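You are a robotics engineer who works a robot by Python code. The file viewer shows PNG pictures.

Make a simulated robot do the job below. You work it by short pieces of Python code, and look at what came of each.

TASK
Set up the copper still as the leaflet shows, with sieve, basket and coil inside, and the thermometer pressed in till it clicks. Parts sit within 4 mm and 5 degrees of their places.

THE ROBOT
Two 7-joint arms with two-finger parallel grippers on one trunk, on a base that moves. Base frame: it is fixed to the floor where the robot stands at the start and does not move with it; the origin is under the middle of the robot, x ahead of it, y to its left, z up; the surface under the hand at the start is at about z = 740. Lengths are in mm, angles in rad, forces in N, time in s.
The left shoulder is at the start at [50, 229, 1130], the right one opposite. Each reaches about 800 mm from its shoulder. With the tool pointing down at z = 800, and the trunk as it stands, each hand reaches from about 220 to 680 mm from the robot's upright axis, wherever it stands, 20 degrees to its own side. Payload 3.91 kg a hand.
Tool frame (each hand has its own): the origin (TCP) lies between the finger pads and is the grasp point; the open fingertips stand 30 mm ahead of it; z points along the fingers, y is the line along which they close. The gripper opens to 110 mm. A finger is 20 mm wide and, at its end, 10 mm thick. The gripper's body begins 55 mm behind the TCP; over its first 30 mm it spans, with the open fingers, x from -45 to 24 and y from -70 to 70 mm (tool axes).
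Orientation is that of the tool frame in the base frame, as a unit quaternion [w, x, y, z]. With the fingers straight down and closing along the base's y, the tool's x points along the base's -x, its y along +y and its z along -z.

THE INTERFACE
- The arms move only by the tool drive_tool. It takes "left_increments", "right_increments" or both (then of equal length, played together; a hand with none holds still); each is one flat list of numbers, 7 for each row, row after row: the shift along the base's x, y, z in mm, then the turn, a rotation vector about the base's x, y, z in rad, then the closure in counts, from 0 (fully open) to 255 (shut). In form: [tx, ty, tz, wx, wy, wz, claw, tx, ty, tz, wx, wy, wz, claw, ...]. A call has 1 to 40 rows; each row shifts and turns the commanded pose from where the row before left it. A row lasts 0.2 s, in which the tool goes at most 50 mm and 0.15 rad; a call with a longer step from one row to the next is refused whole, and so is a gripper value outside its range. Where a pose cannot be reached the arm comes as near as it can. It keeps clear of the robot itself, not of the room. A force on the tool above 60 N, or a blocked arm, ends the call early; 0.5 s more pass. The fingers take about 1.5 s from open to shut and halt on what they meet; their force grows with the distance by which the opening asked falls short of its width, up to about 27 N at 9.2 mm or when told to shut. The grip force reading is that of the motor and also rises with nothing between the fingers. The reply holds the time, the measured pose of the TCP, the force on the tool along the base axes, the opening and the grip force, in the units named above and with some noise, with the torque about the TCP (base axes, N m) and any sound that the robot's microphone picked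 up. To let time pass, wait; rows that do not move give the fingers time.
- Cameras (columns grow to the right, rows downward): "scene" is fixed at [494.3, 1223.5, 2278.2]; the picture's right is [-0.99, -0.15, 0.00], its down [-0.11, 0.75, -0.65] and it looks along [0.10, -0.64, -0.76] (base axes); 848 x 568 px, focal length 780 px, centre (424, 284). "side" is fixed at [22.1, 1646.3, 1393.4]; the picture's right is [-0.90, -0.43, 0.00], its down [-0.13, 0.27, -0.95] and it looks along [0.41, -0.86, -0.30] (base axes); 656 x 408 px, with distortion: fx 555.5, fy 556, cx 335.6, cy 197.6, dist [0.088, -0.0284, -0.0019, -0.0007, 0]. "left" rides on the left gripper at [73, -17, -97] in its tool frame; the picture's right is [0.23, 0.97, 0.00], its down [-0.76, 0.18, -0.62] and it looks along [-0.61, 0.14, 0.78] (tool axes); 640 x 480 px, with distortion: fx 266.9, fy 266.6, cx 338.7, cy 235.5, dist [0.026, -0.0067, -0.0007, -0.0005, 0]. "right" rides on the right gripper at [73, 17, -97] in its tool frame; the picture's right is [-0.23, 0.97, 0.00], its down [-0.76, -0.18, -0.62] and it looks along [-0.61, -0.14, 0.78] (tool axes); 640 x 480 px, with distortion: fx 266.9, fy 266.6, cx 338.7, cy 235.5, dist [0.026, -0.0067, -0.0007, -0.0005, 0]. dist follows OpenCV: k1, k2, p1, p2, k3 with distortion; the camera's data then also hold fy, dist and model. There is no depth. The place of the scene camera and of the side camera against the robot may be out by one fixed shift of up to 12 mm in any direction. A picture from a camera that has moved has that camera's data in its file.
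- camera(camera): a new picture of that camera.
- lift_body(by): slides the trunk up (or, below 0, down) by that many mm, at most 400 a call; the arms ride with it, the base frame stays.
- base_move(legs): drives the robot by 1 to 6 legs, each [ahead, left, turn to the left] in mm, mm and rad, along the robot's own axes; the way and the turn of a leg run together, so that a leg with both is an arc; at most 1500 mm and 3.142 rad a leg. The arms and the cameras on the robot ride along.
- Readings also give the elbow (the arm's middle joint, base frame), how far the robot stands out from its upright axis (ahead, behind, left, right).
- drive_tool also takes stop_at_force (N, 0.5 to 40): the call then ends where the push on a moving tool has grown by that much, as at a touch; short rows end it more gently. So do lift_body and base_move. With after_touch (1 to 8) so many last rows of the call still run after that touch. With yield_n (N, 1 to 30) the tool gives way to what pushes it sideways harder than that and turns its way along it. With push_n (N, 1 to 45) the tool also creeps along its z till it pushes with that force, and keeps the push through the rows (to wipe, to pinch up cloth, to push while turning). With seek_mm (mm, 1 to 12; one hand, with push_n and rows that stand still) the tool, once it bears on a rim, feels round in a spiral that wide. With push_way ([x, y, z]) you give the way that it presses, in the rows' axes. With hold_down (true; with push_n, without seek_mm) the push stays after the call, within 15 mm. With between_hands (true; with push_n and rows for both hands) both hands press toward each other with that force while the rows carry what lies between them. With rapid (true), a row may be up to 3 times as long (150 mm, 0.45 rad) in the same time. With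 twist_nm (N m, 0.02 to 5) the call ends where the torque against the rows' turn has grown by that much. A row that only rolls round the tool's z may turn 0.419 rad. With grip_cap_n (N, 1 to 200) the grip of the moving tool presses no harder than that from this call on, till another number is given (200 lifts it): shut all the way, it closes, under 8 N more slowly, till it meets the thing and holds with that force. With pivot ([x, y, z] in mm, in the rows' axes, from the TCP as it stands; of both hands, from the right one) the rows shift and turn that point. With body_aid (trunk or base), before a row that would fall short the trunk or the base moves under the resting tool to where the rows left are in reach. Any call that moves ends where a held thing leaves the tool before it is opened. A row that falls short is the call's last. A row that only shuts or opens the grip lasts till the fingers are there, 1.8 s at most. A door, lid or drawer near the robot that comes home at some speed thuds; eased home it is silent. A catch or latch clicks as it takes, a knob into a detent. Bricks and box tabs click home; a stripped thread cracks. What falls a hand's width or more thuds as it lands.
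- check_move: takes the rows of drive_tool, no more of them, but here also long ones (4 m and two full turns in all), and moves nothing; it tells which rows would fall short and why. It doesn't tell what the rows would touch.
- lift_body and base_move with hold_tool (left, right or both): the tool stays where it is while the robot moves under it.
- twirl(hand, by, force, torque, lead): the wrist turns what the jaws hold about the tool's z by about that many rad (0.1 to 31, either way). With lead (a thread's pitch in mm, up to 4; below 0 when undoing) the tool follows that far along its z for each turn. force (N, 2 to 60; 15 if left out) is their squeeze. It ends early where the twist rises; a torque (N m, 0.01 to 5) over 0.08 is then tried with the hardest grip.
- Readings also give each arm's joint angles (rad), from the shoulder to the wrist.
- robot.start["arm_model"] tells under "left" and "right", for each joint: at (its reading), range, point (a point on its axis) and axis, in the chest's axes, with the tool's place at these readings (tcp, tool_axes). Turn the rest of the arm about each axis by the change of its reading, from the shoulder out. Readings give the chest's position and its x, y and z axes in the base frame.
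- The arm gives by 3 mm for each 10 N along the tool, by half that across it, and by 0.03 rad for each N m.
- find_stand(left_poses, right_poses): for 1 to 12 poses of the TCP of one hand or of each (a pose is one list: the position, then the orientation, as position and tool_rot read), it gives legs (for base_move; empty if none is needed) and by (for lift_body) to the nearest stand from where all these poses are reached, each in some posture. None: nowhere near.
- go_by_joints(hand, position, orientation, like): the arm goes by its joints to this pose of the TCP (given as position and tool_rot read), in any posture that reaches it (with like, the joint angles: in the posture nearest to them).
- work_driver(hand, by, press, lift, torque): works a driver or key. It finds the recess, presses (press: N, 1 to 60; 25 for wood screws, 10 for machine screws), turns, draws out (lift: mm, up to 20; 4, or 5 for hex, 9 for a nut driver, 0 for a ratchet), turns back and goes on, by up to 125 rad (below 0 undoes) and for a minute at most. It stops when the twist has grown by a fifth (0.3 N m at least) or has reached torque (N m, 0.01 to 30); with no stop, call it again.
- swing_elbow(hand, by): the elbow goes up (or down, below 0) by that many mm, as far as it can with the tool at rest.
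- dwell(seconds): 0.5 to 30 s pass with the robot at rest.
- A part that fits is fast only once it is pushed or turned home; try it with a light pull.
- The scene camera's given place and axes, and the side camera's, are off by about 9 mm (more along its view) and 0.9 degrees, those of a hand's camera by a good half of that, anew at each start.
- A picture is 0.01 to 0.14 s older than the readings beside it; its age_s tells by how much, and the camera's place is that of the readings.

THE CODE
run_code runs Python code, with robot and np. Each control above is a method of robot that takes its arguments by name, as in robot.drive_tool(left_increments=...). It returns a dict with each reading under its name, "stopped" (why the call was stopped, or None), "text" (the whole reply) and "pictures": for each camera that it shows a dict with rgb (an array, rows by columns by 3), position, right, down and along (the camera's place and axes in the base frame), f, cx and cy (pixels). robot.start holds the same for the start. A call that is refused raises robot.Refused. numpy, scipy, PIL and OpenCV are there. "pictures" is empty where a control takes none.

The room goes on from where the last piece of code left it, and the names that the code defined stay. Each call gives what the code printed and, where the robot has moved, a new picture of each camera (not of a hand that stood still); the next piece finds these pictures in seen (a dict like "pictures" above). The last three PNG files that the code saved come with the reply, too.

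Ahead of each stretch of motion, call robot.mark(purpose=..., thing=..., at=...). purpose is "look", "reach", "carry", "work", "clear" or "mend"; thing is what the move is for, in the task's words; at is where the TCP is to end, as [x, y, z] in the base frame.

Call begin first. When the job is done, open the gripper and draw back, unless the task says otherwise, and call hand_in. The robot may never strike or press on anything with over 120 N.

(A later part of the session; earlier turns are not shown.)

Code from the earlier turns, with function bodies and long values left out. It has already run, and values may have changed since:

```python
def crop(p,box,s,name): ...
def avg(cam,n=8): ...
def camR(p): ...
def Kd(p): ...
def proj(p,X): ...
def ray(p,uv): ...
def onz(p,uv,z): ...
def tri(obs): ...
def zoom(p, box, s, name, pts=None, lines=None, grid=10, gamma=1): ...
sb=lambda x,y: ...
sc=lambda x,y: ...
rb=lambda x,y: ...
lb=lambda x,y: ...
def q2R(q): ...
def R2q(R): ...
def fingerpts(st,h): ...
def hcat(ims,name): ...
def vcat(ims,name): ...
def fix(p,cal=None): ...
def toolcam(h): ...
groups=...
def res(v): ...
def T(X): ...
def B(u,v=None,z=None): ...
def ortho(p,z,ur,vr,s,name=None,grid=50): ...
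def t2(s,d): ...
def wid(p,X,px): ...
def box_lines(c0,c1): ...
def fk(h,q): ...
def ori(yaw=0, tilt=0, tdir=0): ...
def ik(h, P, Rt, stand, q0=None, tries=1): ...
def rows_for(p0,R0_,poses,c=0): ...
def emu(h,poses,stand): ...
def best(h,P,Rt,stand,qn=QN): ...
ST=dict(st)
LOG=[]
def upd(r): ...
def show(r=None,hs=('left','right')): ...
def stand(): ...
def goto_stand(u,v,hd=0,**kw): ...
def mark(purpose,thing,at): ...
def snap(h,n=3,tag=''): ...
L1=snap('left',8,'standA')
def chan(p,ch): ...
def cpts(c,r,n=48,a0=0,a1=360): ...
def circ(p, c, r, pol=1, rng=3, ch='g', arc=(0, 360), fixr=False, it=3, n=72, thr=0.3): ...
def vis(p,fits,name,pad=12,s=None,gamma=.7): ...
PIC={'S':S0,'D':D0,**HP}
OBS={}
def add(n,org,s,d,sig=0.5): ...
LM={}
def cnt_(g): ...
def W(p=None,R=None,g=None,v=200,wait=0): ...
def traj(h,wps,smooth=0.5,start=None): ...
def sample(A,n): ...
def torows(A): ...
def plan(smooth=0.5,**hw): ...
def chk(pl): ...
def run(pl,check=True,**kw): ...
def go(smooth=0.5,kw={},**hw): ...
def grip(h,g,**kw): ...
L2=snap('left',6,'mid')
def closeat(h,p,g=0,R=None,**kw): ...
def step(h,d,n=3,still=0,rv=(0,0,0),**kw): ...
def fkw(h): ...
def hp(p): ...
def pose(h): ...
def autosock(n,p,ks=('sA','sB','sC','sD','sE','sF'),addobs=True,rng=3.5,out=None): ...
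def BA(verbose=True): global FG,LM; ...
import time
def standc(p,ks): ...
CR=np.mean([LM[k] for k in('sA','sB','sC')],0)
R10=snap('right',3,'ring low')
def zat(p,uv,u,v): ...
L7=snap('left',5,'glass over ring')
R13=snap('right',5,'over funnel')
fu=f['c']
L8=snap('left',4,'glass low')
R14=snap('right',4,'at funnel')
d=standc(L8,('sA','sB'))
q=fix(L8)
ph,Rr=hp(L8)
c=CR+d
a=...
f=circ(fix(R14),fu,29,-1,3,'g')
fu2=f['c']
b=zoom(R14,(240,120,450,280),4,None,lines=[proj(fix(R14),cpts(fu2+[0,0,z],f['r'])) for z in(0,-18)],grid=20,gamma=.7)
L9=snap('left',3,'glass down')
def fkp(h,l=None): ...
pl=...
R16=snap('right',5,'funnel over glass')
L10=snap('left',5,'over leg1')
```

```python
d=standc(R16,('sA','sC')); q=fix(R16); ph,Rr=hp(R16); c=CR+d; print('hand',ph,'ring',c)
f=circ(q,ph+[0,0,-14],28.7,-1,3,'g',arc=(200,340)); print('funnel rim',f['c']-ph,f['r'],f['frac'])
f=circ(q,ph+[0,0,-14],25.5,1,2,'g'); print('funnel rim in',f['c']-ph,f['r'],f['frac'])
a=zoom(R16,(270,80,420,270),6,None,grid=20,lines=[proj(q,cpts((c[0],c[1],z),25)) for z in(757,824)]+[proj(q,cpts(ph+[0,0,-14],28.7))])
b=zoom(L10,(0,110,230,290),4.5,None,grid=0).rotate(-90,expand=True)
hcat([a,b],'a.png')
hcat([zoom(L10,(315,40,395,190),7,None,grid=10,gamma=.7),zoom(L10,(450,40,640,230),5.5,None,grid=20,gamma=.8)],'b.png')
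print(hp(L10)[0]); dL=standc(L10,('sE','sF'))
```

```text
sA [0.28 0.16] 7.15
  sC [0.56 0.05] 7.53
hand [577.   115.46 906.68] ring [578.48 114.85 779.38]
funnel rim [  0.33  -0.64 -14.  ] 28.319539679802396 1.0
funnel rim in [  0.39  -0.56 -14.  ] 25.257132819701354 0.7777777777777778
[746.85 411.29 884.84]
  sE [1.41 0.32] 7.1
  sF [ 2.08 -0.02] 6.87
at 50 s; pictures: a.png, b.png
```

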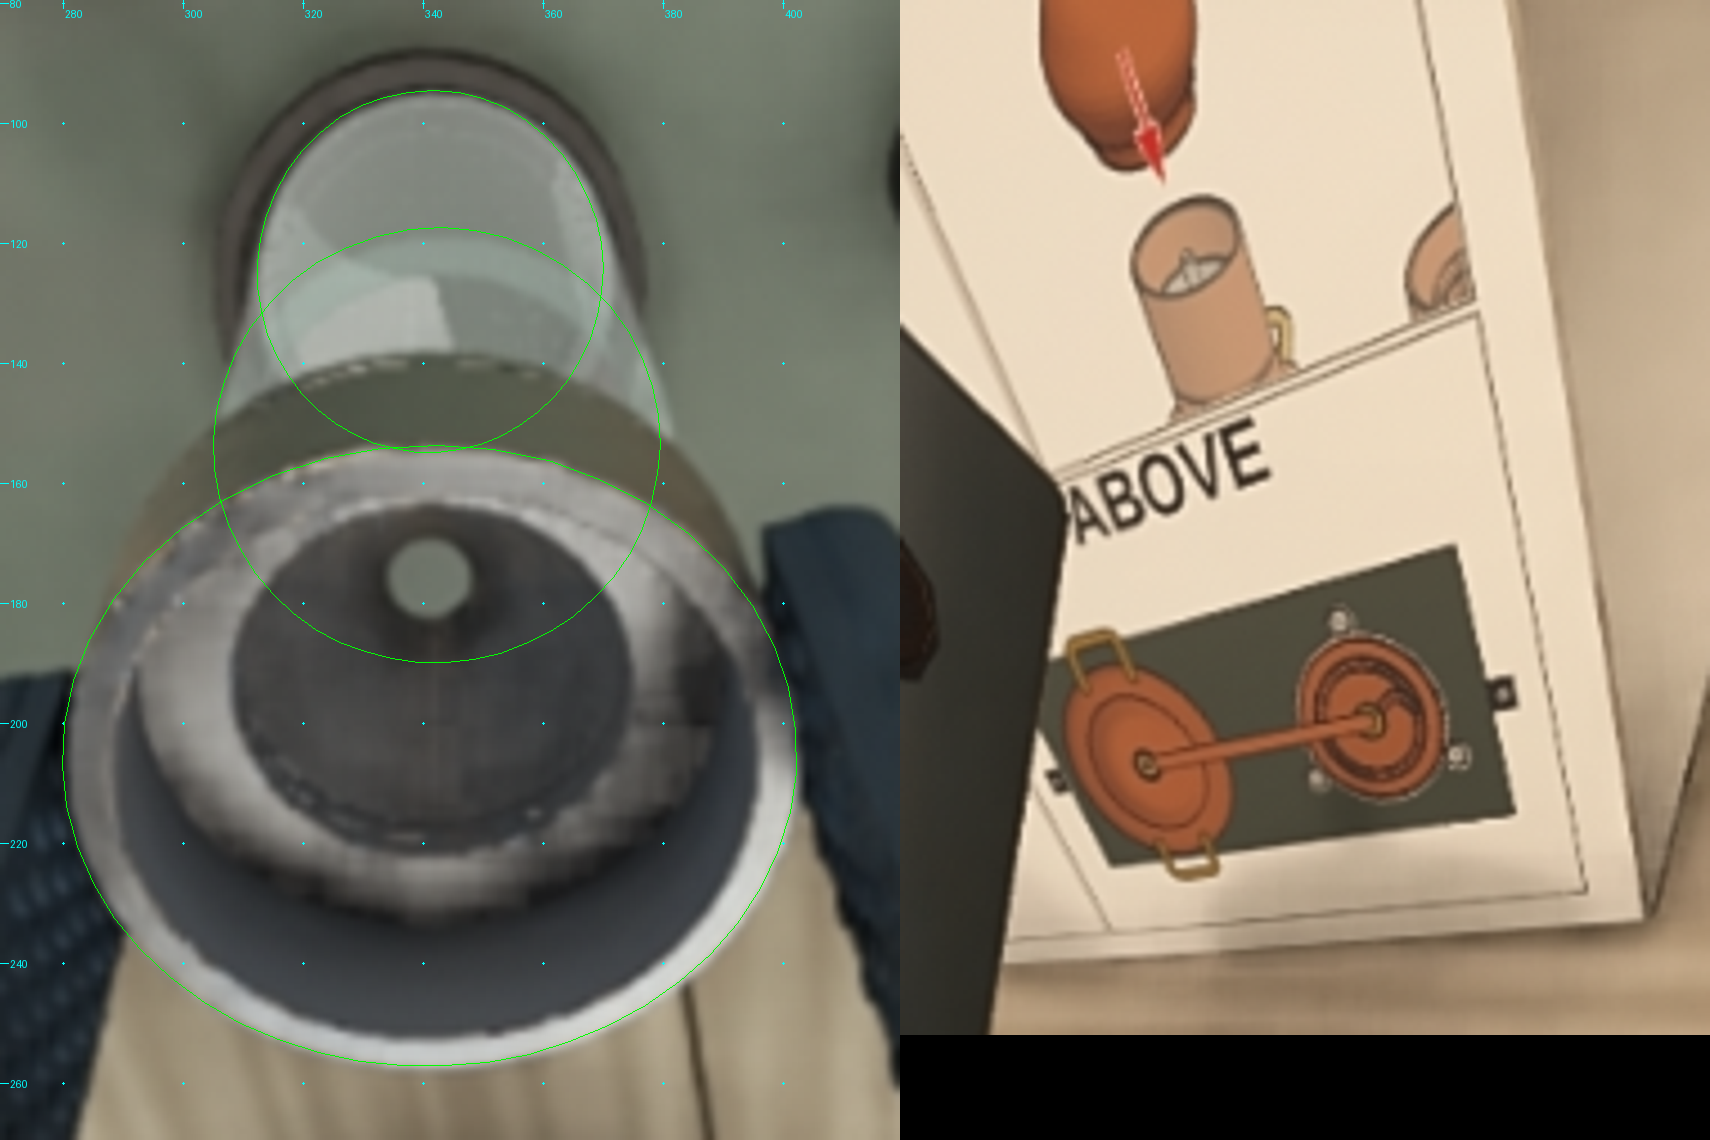

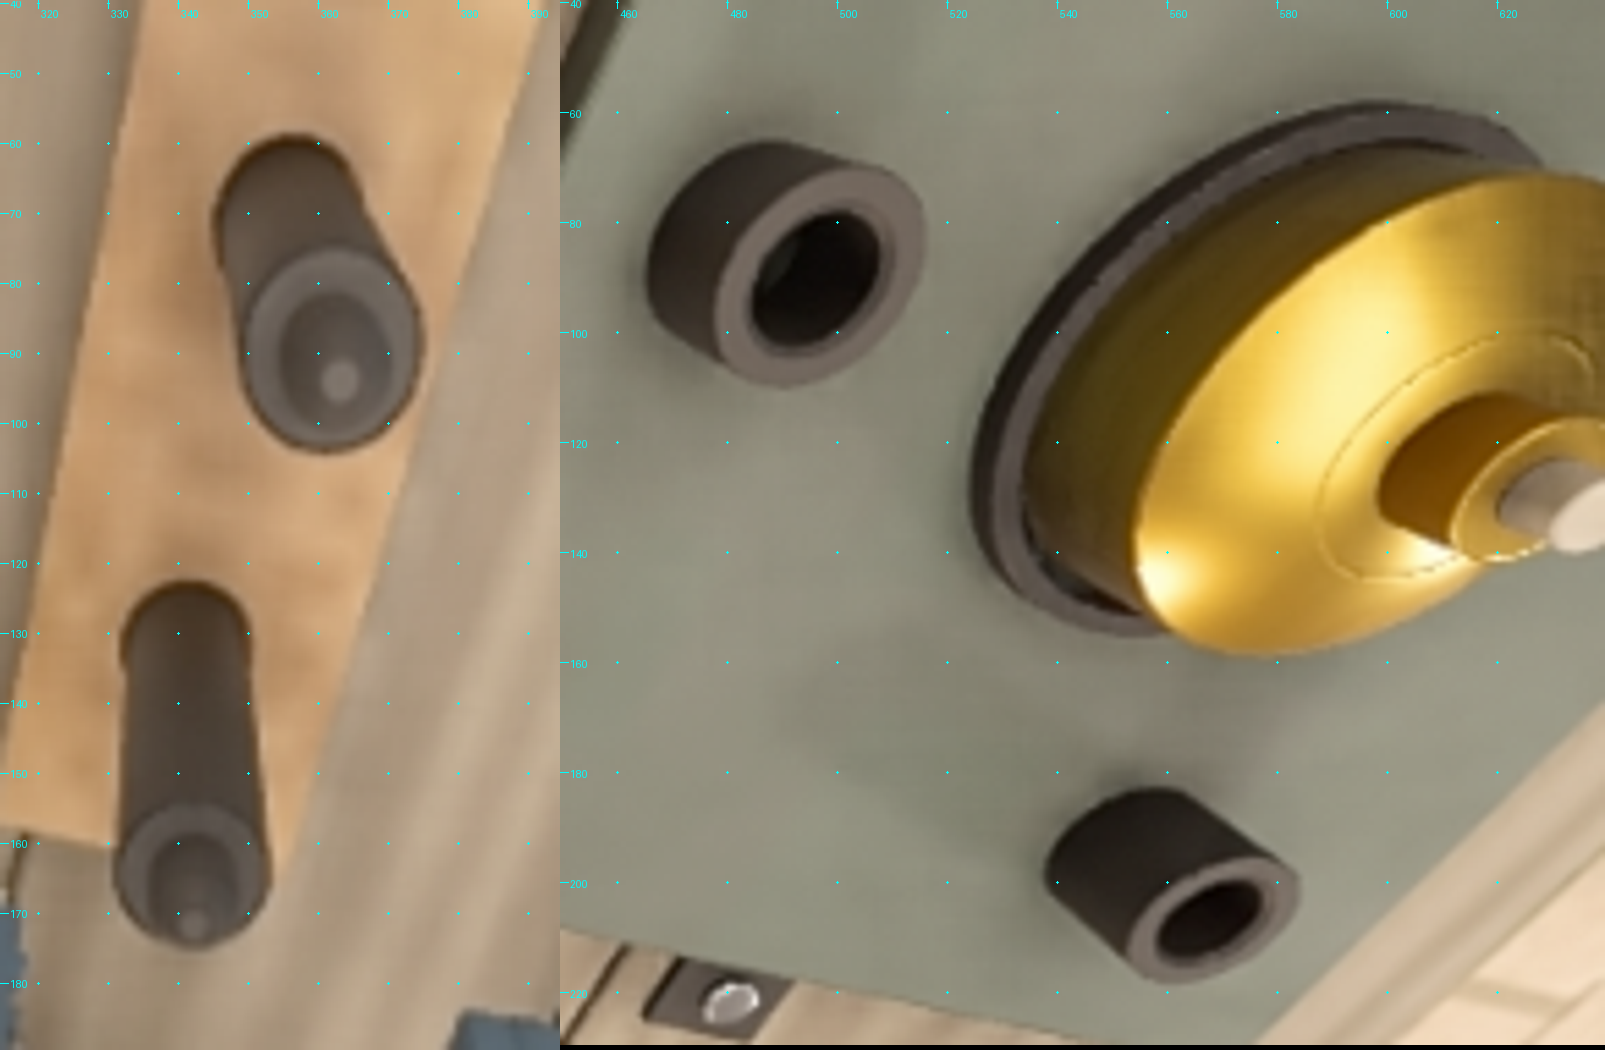

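```python
hcat([zoom(L1,(395,95,465,135),12,None,grid=5,gamma=.6),zoom(L1,(480,112,580,152),10,None,grid=5,gamma=.6)],'a.png')
hcat([zoom(L2,(255,80,405,250),7,None,grid=10,gamma=.6)],'b.png')
```

```text
at 50 s; pictures: a.png, b.png
```

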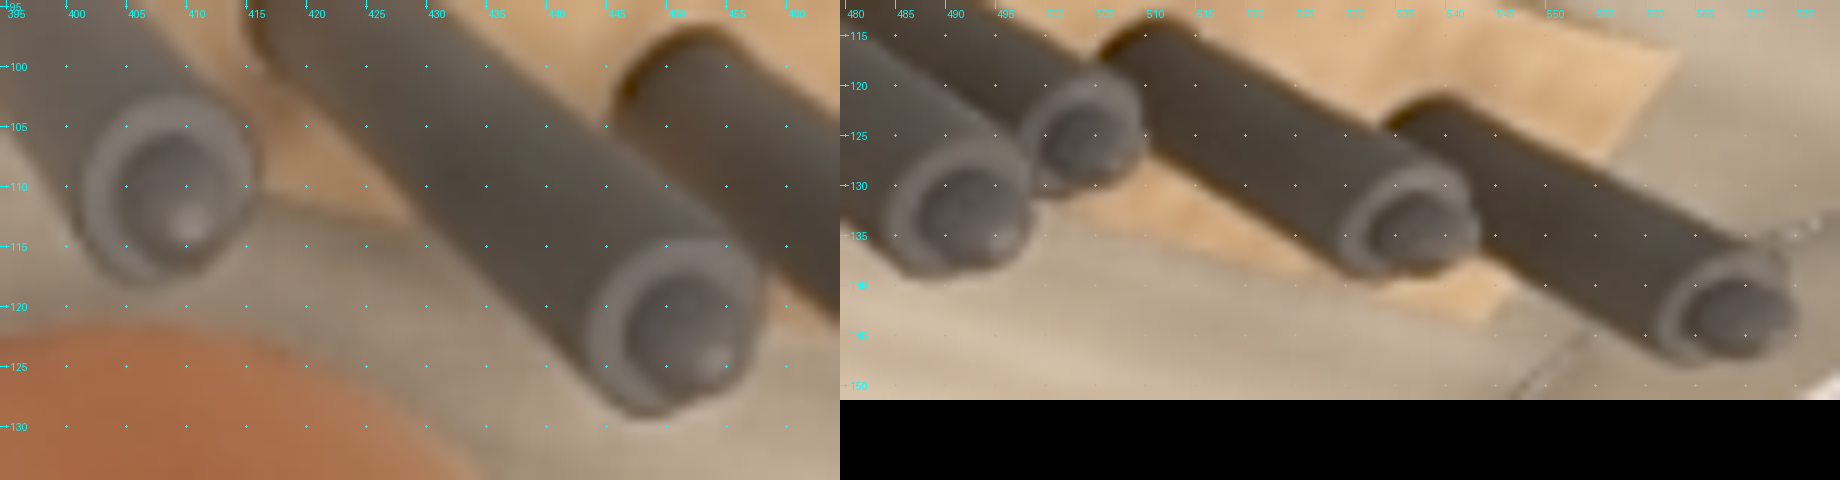

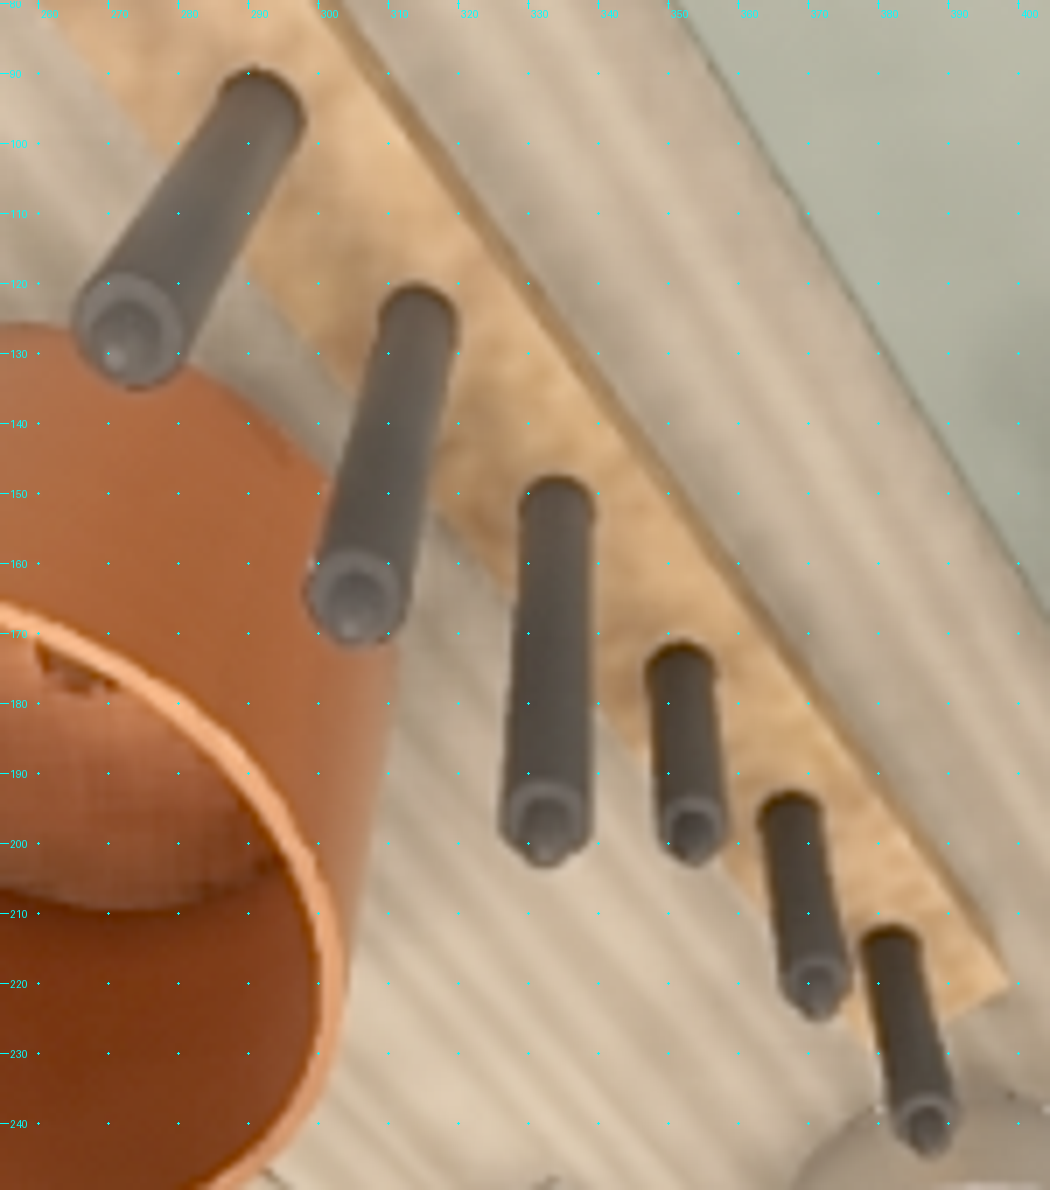

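```python
for n,p in (('L7',L7),('L10',L10),('R16',R16),('R10',R10)): autosock(n,p)
for n,d in {'L1':{6:((410.2,112.9),(408.3,110.0)),5:((453.6,124.4),(450.4,121.3)),4:((496.1,135.5),(491.3,132.2)),3:((507.2,126.8),(503.6,124.9)),2:((541.6,135.6),(536,133.5)),1:((573.4,143.7),(567.8,141.9))},
 'L2':{6:((270.9,130.5),(273.2,126.4)),5:((304.6,169.3),(305.3,164.3)),4:((332.2,202),(332.5,196.5)),3:((353.3,202),(353.3,197.3)),2:((371.3,224),(370.9,219.7)),1:((387.2,243.7),(386.6,239.2))},
 'L10':{1:((342.3,171.4),(342,164.3)),2:((363,94),(362,88.8))}}.items():
    for i,(a,b) in d.items(): OBS[n,'pin%d'%i]=(np.array(a),.4); OBS[n,'sh%d'%i]=(np.array(b),.4)
groups.update({'ps':['pin1','pin2','pin3'],'pl':['pin4','pin5','pin6'],'ss':['sh1','sh2','sh3'],'sl':['sh4','sh5','sh6']})
groups.pop('plate',None)
for n,p in (('R13',R13),('R14',R14)):
    PIC[n]=p; OBS[n,'funnel']=(circ(fix(p),LM['funnel'],29,-1,3,'g')['uv'],.3)
t0=time.time(); BA(['sA','sB','sC','sD','sE','sF','funnel']+['pin%d'%i for i in range(1,7)]+['sh%d'%i for i in range(1,7)]); print(time.time()-t0)
CL=np.mean([LM[k] for k in('sD','sE','sF')],0); CR=np.mean([LM[k] for k in('sA','sB','sC')],0); print(CL,CR)
print(T(onz(fix(L10),(342,164.3),LM['sh1'][2])),hp(L10)[0])
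```

```text
L7 sA [654.19 113.73] d [-0.75 -0.58] 7.24 0.93
L7 sB [540.01  48.01] d [ 0.34 -0.39] 7.19 1.0
L7 sC [540.22 179.99] d [ 0.65 -1.54] 7.33 0.92
L10 sE [656.34 354.5 ] d [1.41 0.32] 7.1 1.0
L10 sF [542.06 420.88] d [ 2.08 -0.02] 6.87 0.97
R16 sA [655.22 114.47] d [0.28 0.16] 7.15 1.0
R16 sC [540.13 181.59] d [0.56 0.05] 7.53 0.89
R10 sE [654.48 352.69] d [-0.45 -1.49] 7.39 1.0
R10 sF [537.84 420.34] d [-2.14 -0.56] 7.22 1.0
scene [  7.31  -5.03  -1.16  -1.45  -2.15 -11.18] +- [4.41 4.41 3.61 2.39 2.28 2.01]
side [ 3.99 -8.86 -3.97 -9.1  -2.88  5.52] +- [4.31 4.99 5.16 2.88 2.35 2.93]
left [-3.34  3.07  4.14 -3.39 -1.38  5.86] +- [0.34 0.62 0.89 2.15 1.77 1.35]
right [-1.8   1.37  7.22 -6.26 -4.97  6.61] +- [0.27 0.62 0.93 2.12 1.5  1.19]
cost 69.73603114259181 530 finger [ 0.05 -0.53  0.89]
sA [654.91 114.37 779.18] +- [0.4  0.38 1.05]
sB [539.69  48.19 779.11] +- [0.43 0.41 1.06]
sC [539.67 181.5  779.01] +- [0.4  0.39 1.06]
sD [539.75 288.01 779.15] +- [0.44 0.42 1.06]
sE [655.05 354.32 779.06] +- [0.49 0.43 1.06]
sF [539.93 421.09 779.07] +- [0.52 0.53 1.06]
funnel [ 637.28 -295.13  784.68] +- [0.56 0.71 1.36]
pin6 [749.58 201.21 882.22] +- [0.84 0.54 2.34]
sh6 [749.19 201.03 872.94] +- [0.8  0.53 2.3 ]
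pin5 [749.47 244.06 882.43] +- [0.92 0.75 2.35]
sh5 [749.26 243.67 872.94] +- [0.87 0.71 2.3 ]
pin4 [749.7  287.66 882.01] +- [1.   1.08 2.36]
sh4 [749.39 286.94 872.95] +- [0.96 0.98 2.3 ]
pin3 [747.77 325.82 832.25] +- [0.86 0.77 1.53]
sh3 [747.59 325.82 823.33] +- [0.73 0.7  1.48]
pin2 [747.4  367.88 832.29] +- [0.59 0.55 1.51]
sh2 [747.54 367.19 823.38] +- [0.6  0.54 1.46]
pin1 [747.41 410.12 832.23] +- [0.66 0.82 1.52]
sh1 [747.66 409.67 823.33] +- [0.66 0.75 1.48]
21.080559492111206
[578.24 354.48 779.1 ] [578.09 114.68 779.1 ]
[748.55 409.41 823.33] [746.85 411.29 884.84]
at 50 s; pictures: none, as the robot has not moved
```

```python
r=go(right=[W((578.1,115.3,890),ori(-90),v=50),W((578.1,115.3,865),v=50)],left=[W((748.5,409.4,860),ori(90),v=80),W((748.5,409.4,820),v=70)])
R17=snap('right',3,'funnel low'); L11=snap('left',4,'at leg1')
d=standc(R17,('sA','sC')); ph,Rr=hp(R17); c=CR+d; print('hand',ph,'ring',c)
r=step('right',(c[0]-0.3-ph[0],c[1]+0.6-ph[1],-14),5,stop_at_force=3)
R18=snap('right',3,'funnel down')
hcat([zoom(R18,(270,80,420,270),5,None,grid=20),zoom(L11,(290,110,400,290),5.3,None,grid=10,gamma=.6)],'a.png')
```

```text
check(7 rows): every row is in reach
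right uvz [576.16 114.96 863.51] zax [ 0.  0. -1.] xax [0. 1. 0.] gap 57.0 gf 15.7 F [0.79 0.47 0.1 ] Tq [0.03 0.02 0.02] q [1.525, 0.539, -1.834, 2.176, -1.772, 1.361, 0.096]
left uvz [749.54 408.73 821.27] zax [-0.  0. -1.] xax [-0. -1. -0.] gap 31.4 gf 0.0 F [-0.26 -0.5  -0.5 ] Tq [-0.02  0.   -0.01] q [1.461, 0.724, -1.813, 1.576, -1.658, 1.26, -0.695]
{"left joints allow a turn about the tool's z of": [2.269, -3.665], "right joints allow a turn about the tool's z of": [2.967, -3.142]}
  sA [-1.78  0.41] 7.12
  sC [-1.45  0.16] 7.39
hand [576.16 114.96 863.51] ring [576.48 114.97 779.1 ]
STOPPED: stopped in row 3 (right hand): the force on the tool changed by as much as was asked; the commanded pose now lies on the row's line, as far along as the tool got
right uvz [578.32 114.33 861.73] zax [-0. -0. -1.] xax [-0.  1. -0.] gap 57.0 gf 16.1 F [ 0.34 -0.41  0.2 ] Tq [-0.01  0.01  0.02] q [1.52, 0.538, -1.836, 2.166, -1.768, 1.361, 0.087]
{"right joints allow a turn about the tool's z of": [2.967, -3.142], 'stopped in row 3 (right hand)': "the force on the tool changed by as much as was asked; the commanded pose now lies on the row's line, as far along as the tool got"}
at 53 s; pictures: scene, right, left, side, a.png
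```

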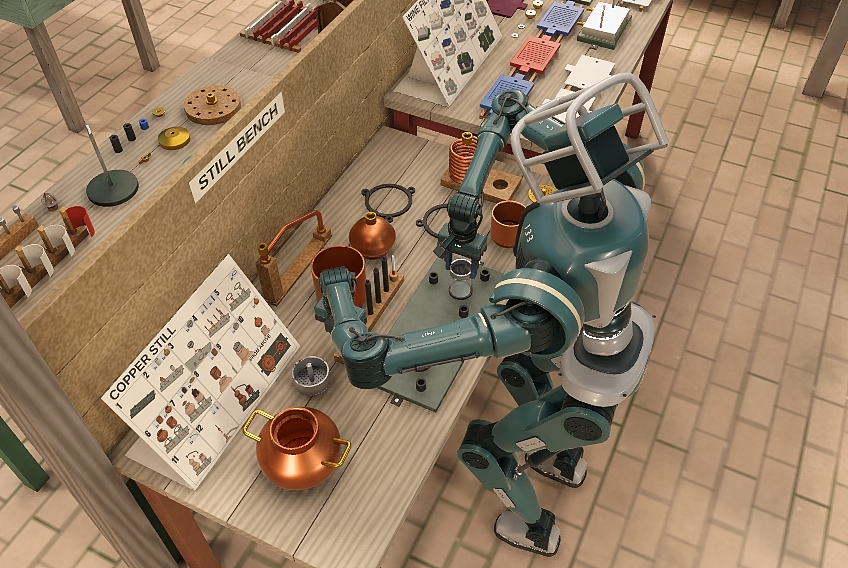

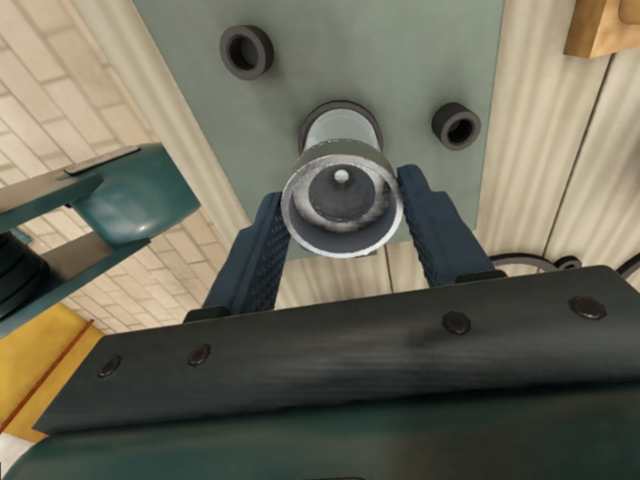

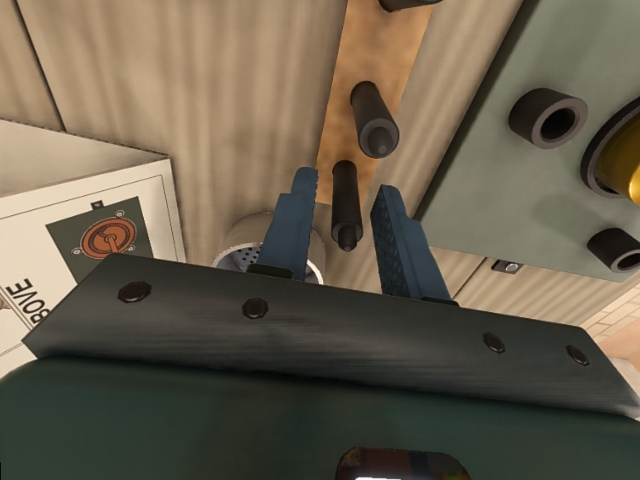

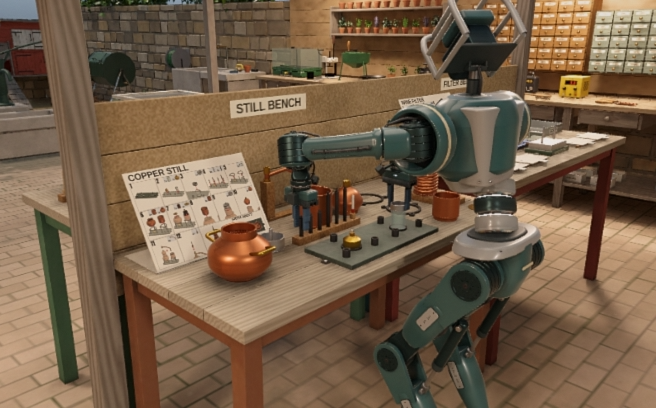

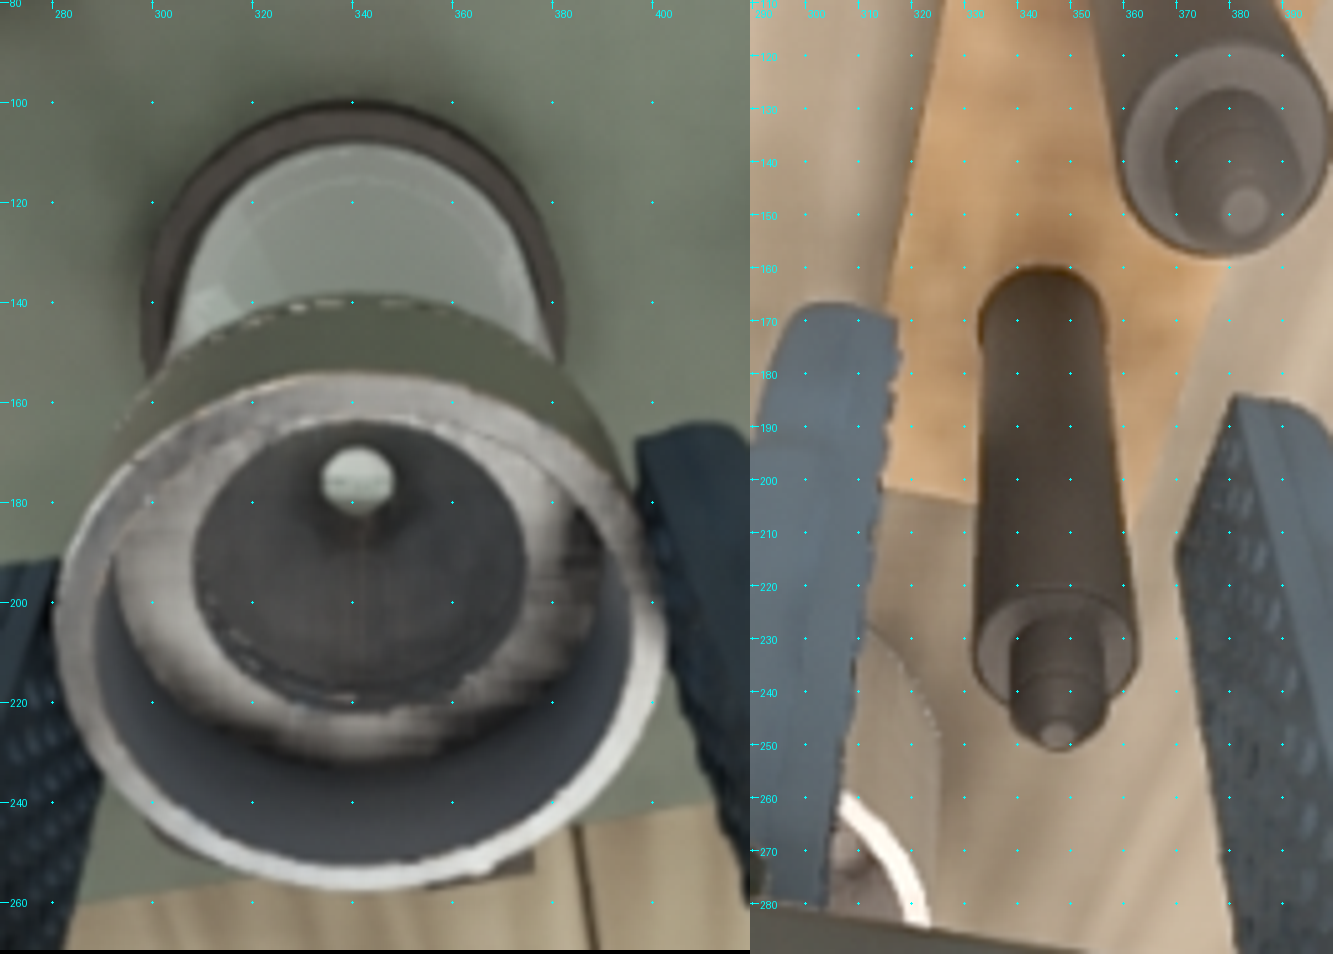

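```python
print([np.round(fkp('right',l),1) for l in LOG[-6:]])
mark('clear','funnel',(578,114.5,930))
grip('right',76)
R19=snap('right',3,'funnel free'); D3=snap('side',6)
hcat([zoom(R19,(270,80,420,270),5,None,grid=20),zoom(D3,(378,185,422,235),19,None,gamma=.8)],'a.png')
q=fix(L11); ph,Rr=hp(L11)
for z in (822,823.3,825): print(T(onz(q,(347.2,232.7),z))-ph, T(onz(q,(347.5,248.2),z+9))-ph, T(onz(q,(362.8,233),z))-T(onz(q,(331.7,232.4),z)))
print('hole',T(onz(q,(344.7,170.3),763))-ph)
```

```text
[array([ 637.3, -295.5,  798.3]), array([ 637.2, -295.5,  798.2]), array([ 637.5, -295.2,  798.2]), array([578.4, 115.3, 905.4]), array([579.1, 115. , 862.8]), array([579.9, 114.4, 860.4])]
right uvz [578.35 114.23 861.73] zax [-0. -0. -1.] xax [-0.  1. -0.] gap 76.1 gf 0.0 F [-1.02 -0.43  0.2 ] Tq [-0.04 -0.01  0.02] q [1.52, 0.538, -1.836, 2.166, -1.768, 1.361, 0.087]
{'left_mean force': [-0.31, -0.17, 0.08], 'right_mean force': [0.11, 0.04, 0.21], "right joints allow a turn about the tool's z of": [2.967, -3.142]}
[-1.23  2.75  0.73] [-1.5   4.09  9.73] [-13.66  -2.95   0.  ]
[-0.94  1.78  2.03] [-1.18  2.99 11.03] [-13.47  -2.91   0.  ]
[-0.57  0.5   3.73] [-0.76  1.55 12.73] [-13.23  -2.86   0.  ]
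hole [ -0.37   0.24 -58.27]
at 53 s; pictures: scene, right, side, a.png
```

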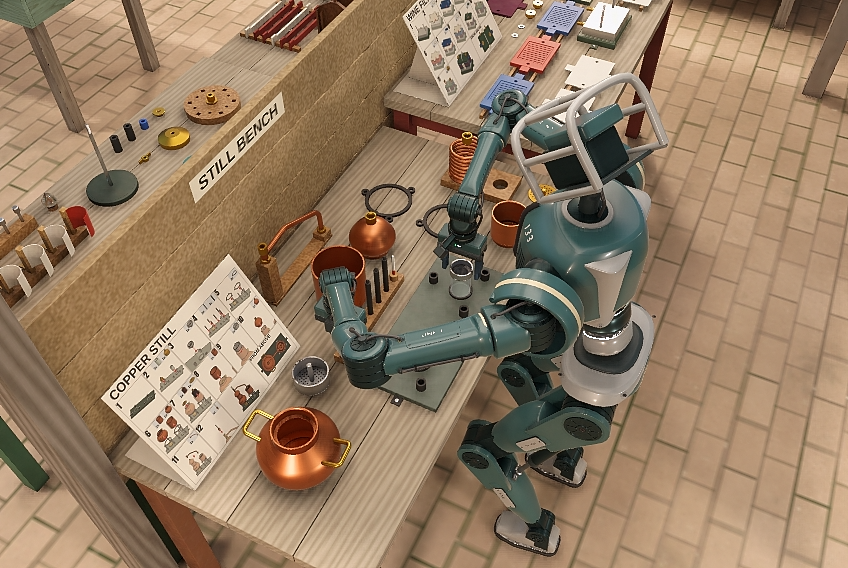

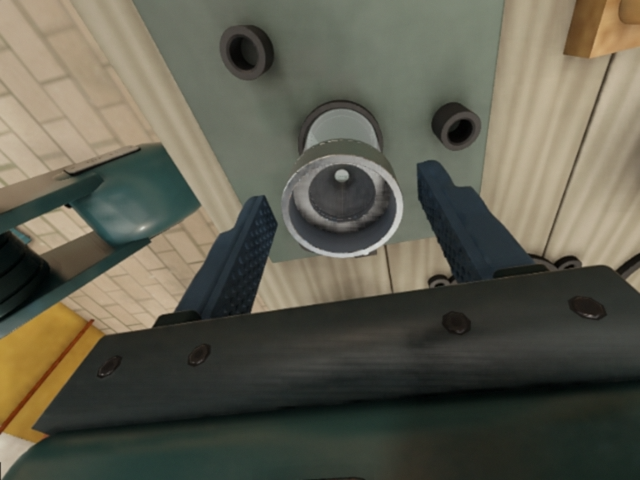

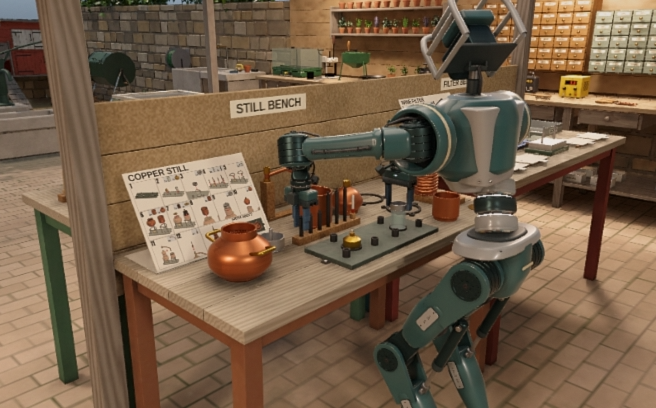

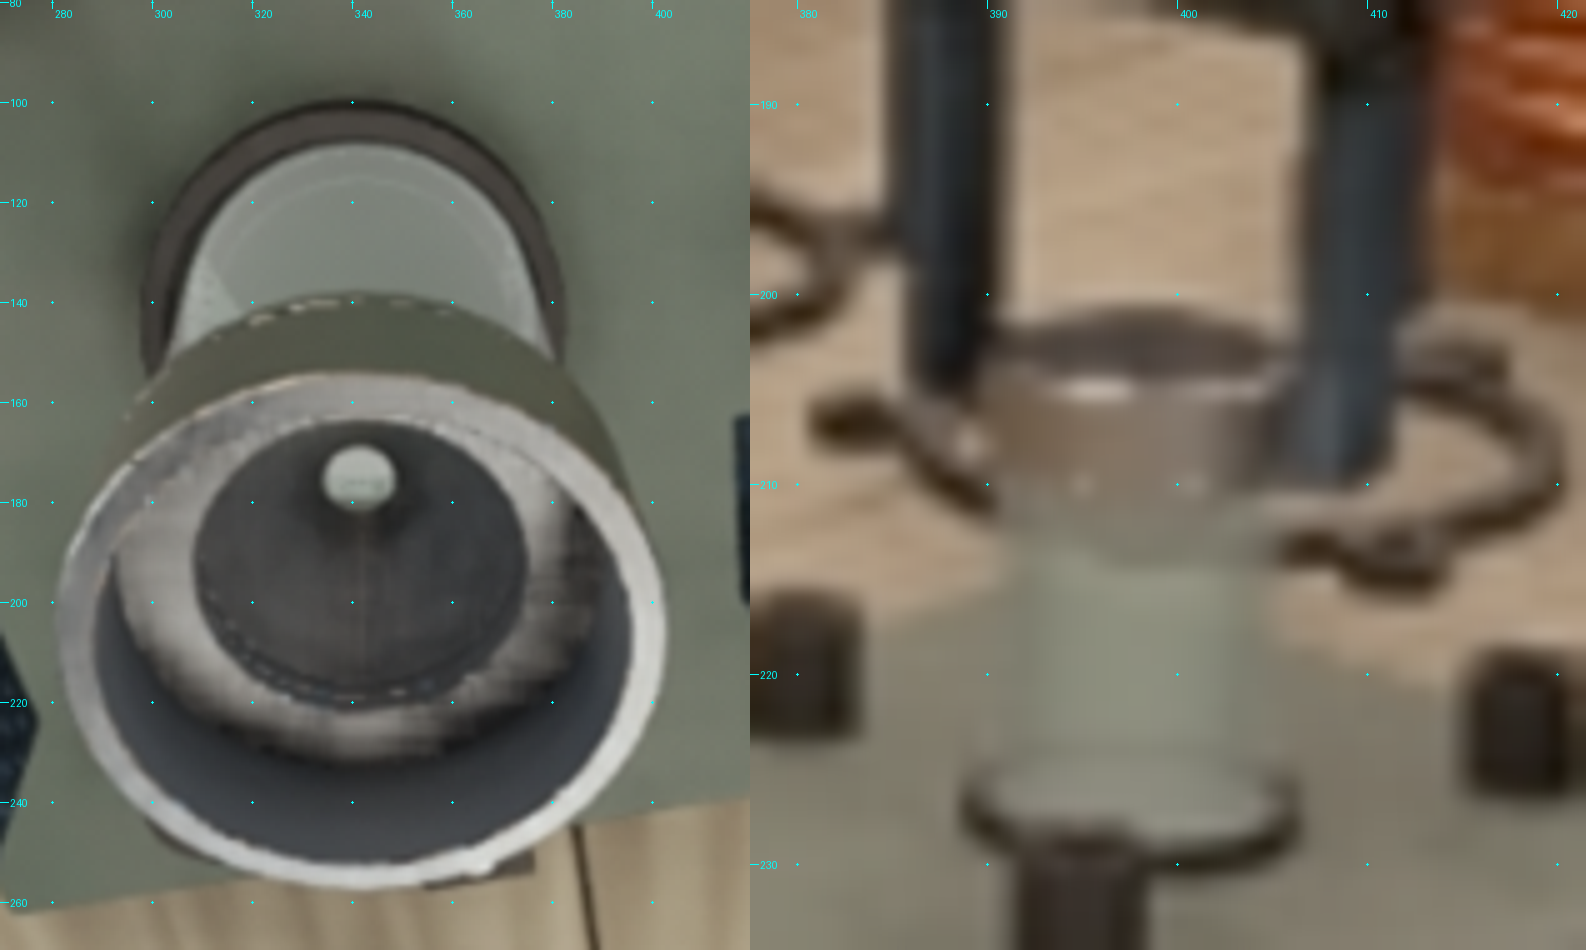

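```python
mark('reach','short leg',(749.2,409,821))
grip('left',0,grip_cap_n=22)
L12=snap('left',3,'leg1 gripped'); zg=hp(L12)[0]; fg1=fkp('left')
mark('carry','short leg',(540,421,835))
pl=plan(0.6,left=[W(zg+[0,0,35],v=50),W((735,411,885),v=120),W((570,421,890),v=160),W((540,421,876),v=70)],
  right=[W((578.3,114.3,915),v=110),W((640,20,965),g=32,v=140)])
r=run(pl)
L13=snap('left',5,'leg1 over sF'); d=standc(L13,('sD','sE','sF')); ph,Rr=hp(L13); q=fix(L13)
hcat([zoom(L12,(300,110,400,270),6,None,grid=10,gamma=.6),zoom(L13,(300,110,400,270),6,None,grid=10,gamma=.6,lines=[proj(q,cpts(LM['sF']+d,7.4))])],'a.png')
```

```text
left uvz [749.33 408.66 821.56] zax [-0.  0. -1.] xax [ 0. -1. -0.] gap 13.4 gf 21.4 F [0.14 1.2  0.3 ] Tq [ 0.02  0.01 -0.01] q [1.461, 0.724, -1.813, 1.576, -1.658, 1.26, -0.695]
{'left_mean force': [0.23, 0.03, -0.22], 'right_mean force': [0.19, 0.22, 0.18], "left joints allow a turn about the tool's z of": [2.269, -3.665]}
check(16 rows): every row is in reach
left uvz [539.4  421.15 874.54] zax [-0.  0. -1.] xax [ 0. -1. -0.] gap 13.4 gf 20.7 F [ 0.38  0.44 -0.6 ] Tq [0.02 0.01 0.  ] q [1.524, 1.166, -1.843, 2.457, -1.827, 1.391, -0.251]
right uvz [639.98  20.16 965.56] zax [ 0. -0. -1.] xax [-0.  1. -0.] gap 31.7 gf 0.1 F [-0.32 -0.31  0.1 ] Tq [0.02 0.02 0.01] q [1.707, 0.859, -1.669, 2.11, -1.494, 1.532, -0.323]
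{"left joints allow a turn about the tool's z of": [2.793, -3.316], "right joints allow a turn about the tool's z of": [3.316, -2.618]}
numpy/_core/fromnumeric.py:3860: RuntimeWarning: Mean of empty slice.
  return _methods._mean(a, axis=axis, dtype=dtype,
numpy/_core/_methods.py:144: RuntimeWarning: invalid value encountered in scalar divide
  ret = ret.dtype.type(ret / rcount)
at 58 s; pictures: scene, right, left, side, a.png
```

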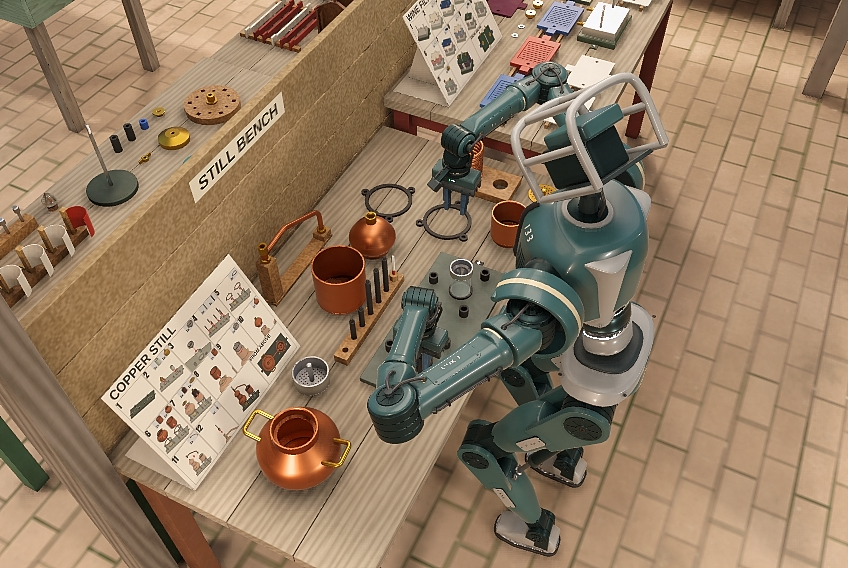

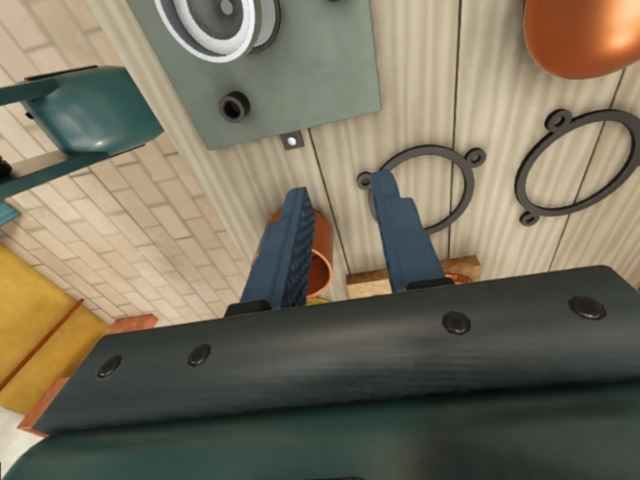

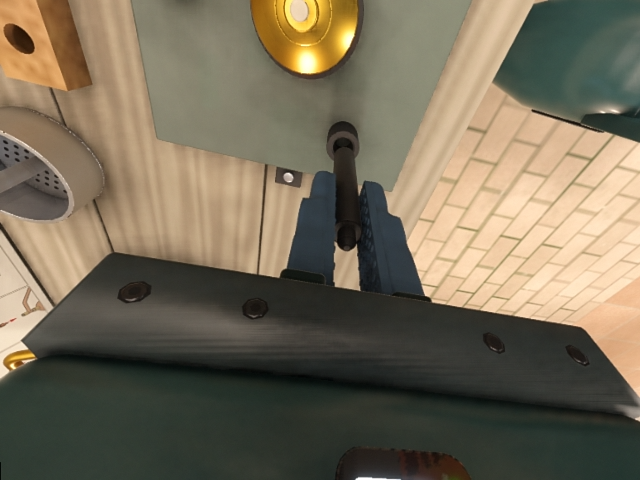

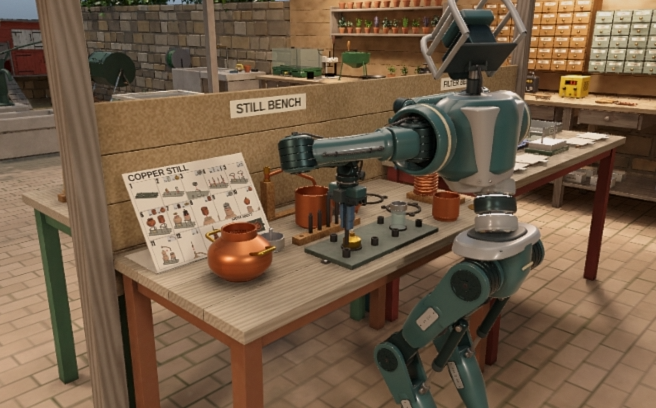

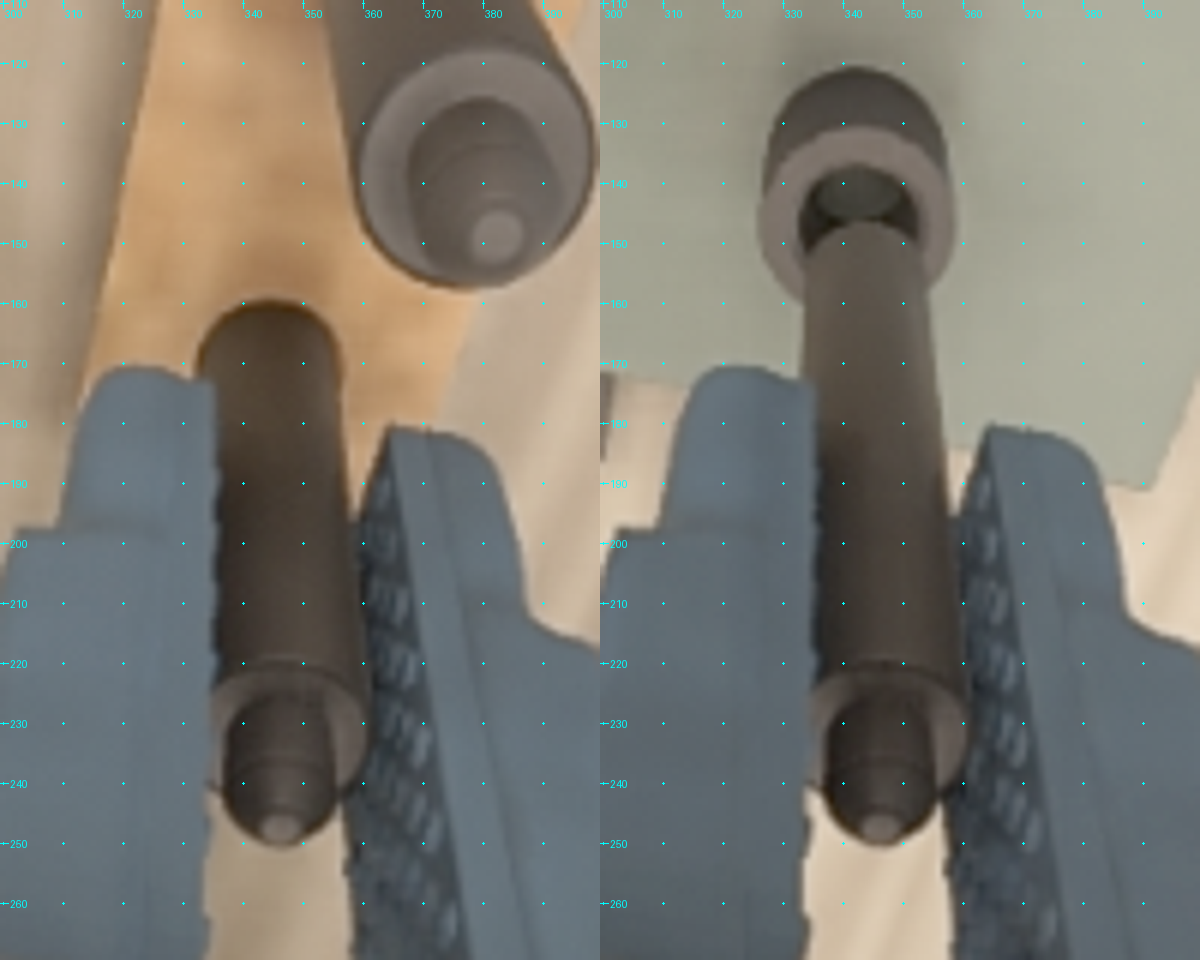

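```python
def az(p,c): 
    d=T(p['position'])-np.array(c); return np.degrees(np.arctan2(d[1],d[0]))
def sock(p,k,z=779.8):
    q=fix(p); c=np.r_[LM[k][:2],z]; a=az(q,c)
    f=circ(q,c,12,0,3,'g',arc=(a-125,a+125),fixr=True)
    f=circ(q,f['c'],12,0,1.2,'g',arc=(a-125,a+125))
    return f
def foot(p,dz,r=6.9):
    q=fix(p); ph,Rr=hp(p); c=ph+Rr[:,2]*dz; a=az(q,c)
    f=circ(q,c,r,0,2.5,'g',arc=(a-50,a+50),fixr=True,n=30); return f,f['c']-ph
f=sock(L13,'sF'); print(f['c'],f['r'],f['frac'],'hand',ph)
for dz in (72,74,76,78,80):
    g,o=foot(L13,dz); print(dz,o,g['frac'])
q12=fix(L12); print('at rack',T(onz(q12,(344.3,160.3),763))-hp(L12)[0]+[0,6.9,0])
print('shoulder',[T(onz(q12,(345.7,231.6),hp(L12)[0][2]+z))-hp(L12)[0] for z in(3,4,5)])
g,o=foot(L13,76)
zoom(L13,(315,110,370,175),14,'a.png',grid=10,gamma=.6,lines=[proj(q,cpts(f['c'],f['r'])),proj(q,cpts(f['c'],7.5)),proj(q,cpts(g['c'],g['r']))])
D4=snap('side',8); zoom(D4,(330,215,365,262),20,'b.png',gamma=.7,pts=proj(fix(D4),[B(540,421,z) for z in(780,790,800,810)]))
```

```text
[540.01 421.09 779.8 ] 11.902332954523906 0.875 hand [539.4  421.15 874.54]
72 [  3.75 -11.86 -72.  ] 0.9333333333333333
74 [  0.38  -1.76 -74.  ] 0.9666666666666667
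76 [  0.19  -1.06 -76.  ] 0.9666666666666667
78 [ -0.01  -0.36 -78.  ] 1.0
80 [ -0.22   0.33 -80.  ] 1.0
at rack [  1.4    1.12 -58.56]
shoulder [array([0.06, 0.62, 3.  ]), array([ 0.27, -0.13,  4.  ]), array([ 0.48, -0.87,  5.  ])]
at 58 s; pictures: a.png, b.png
```

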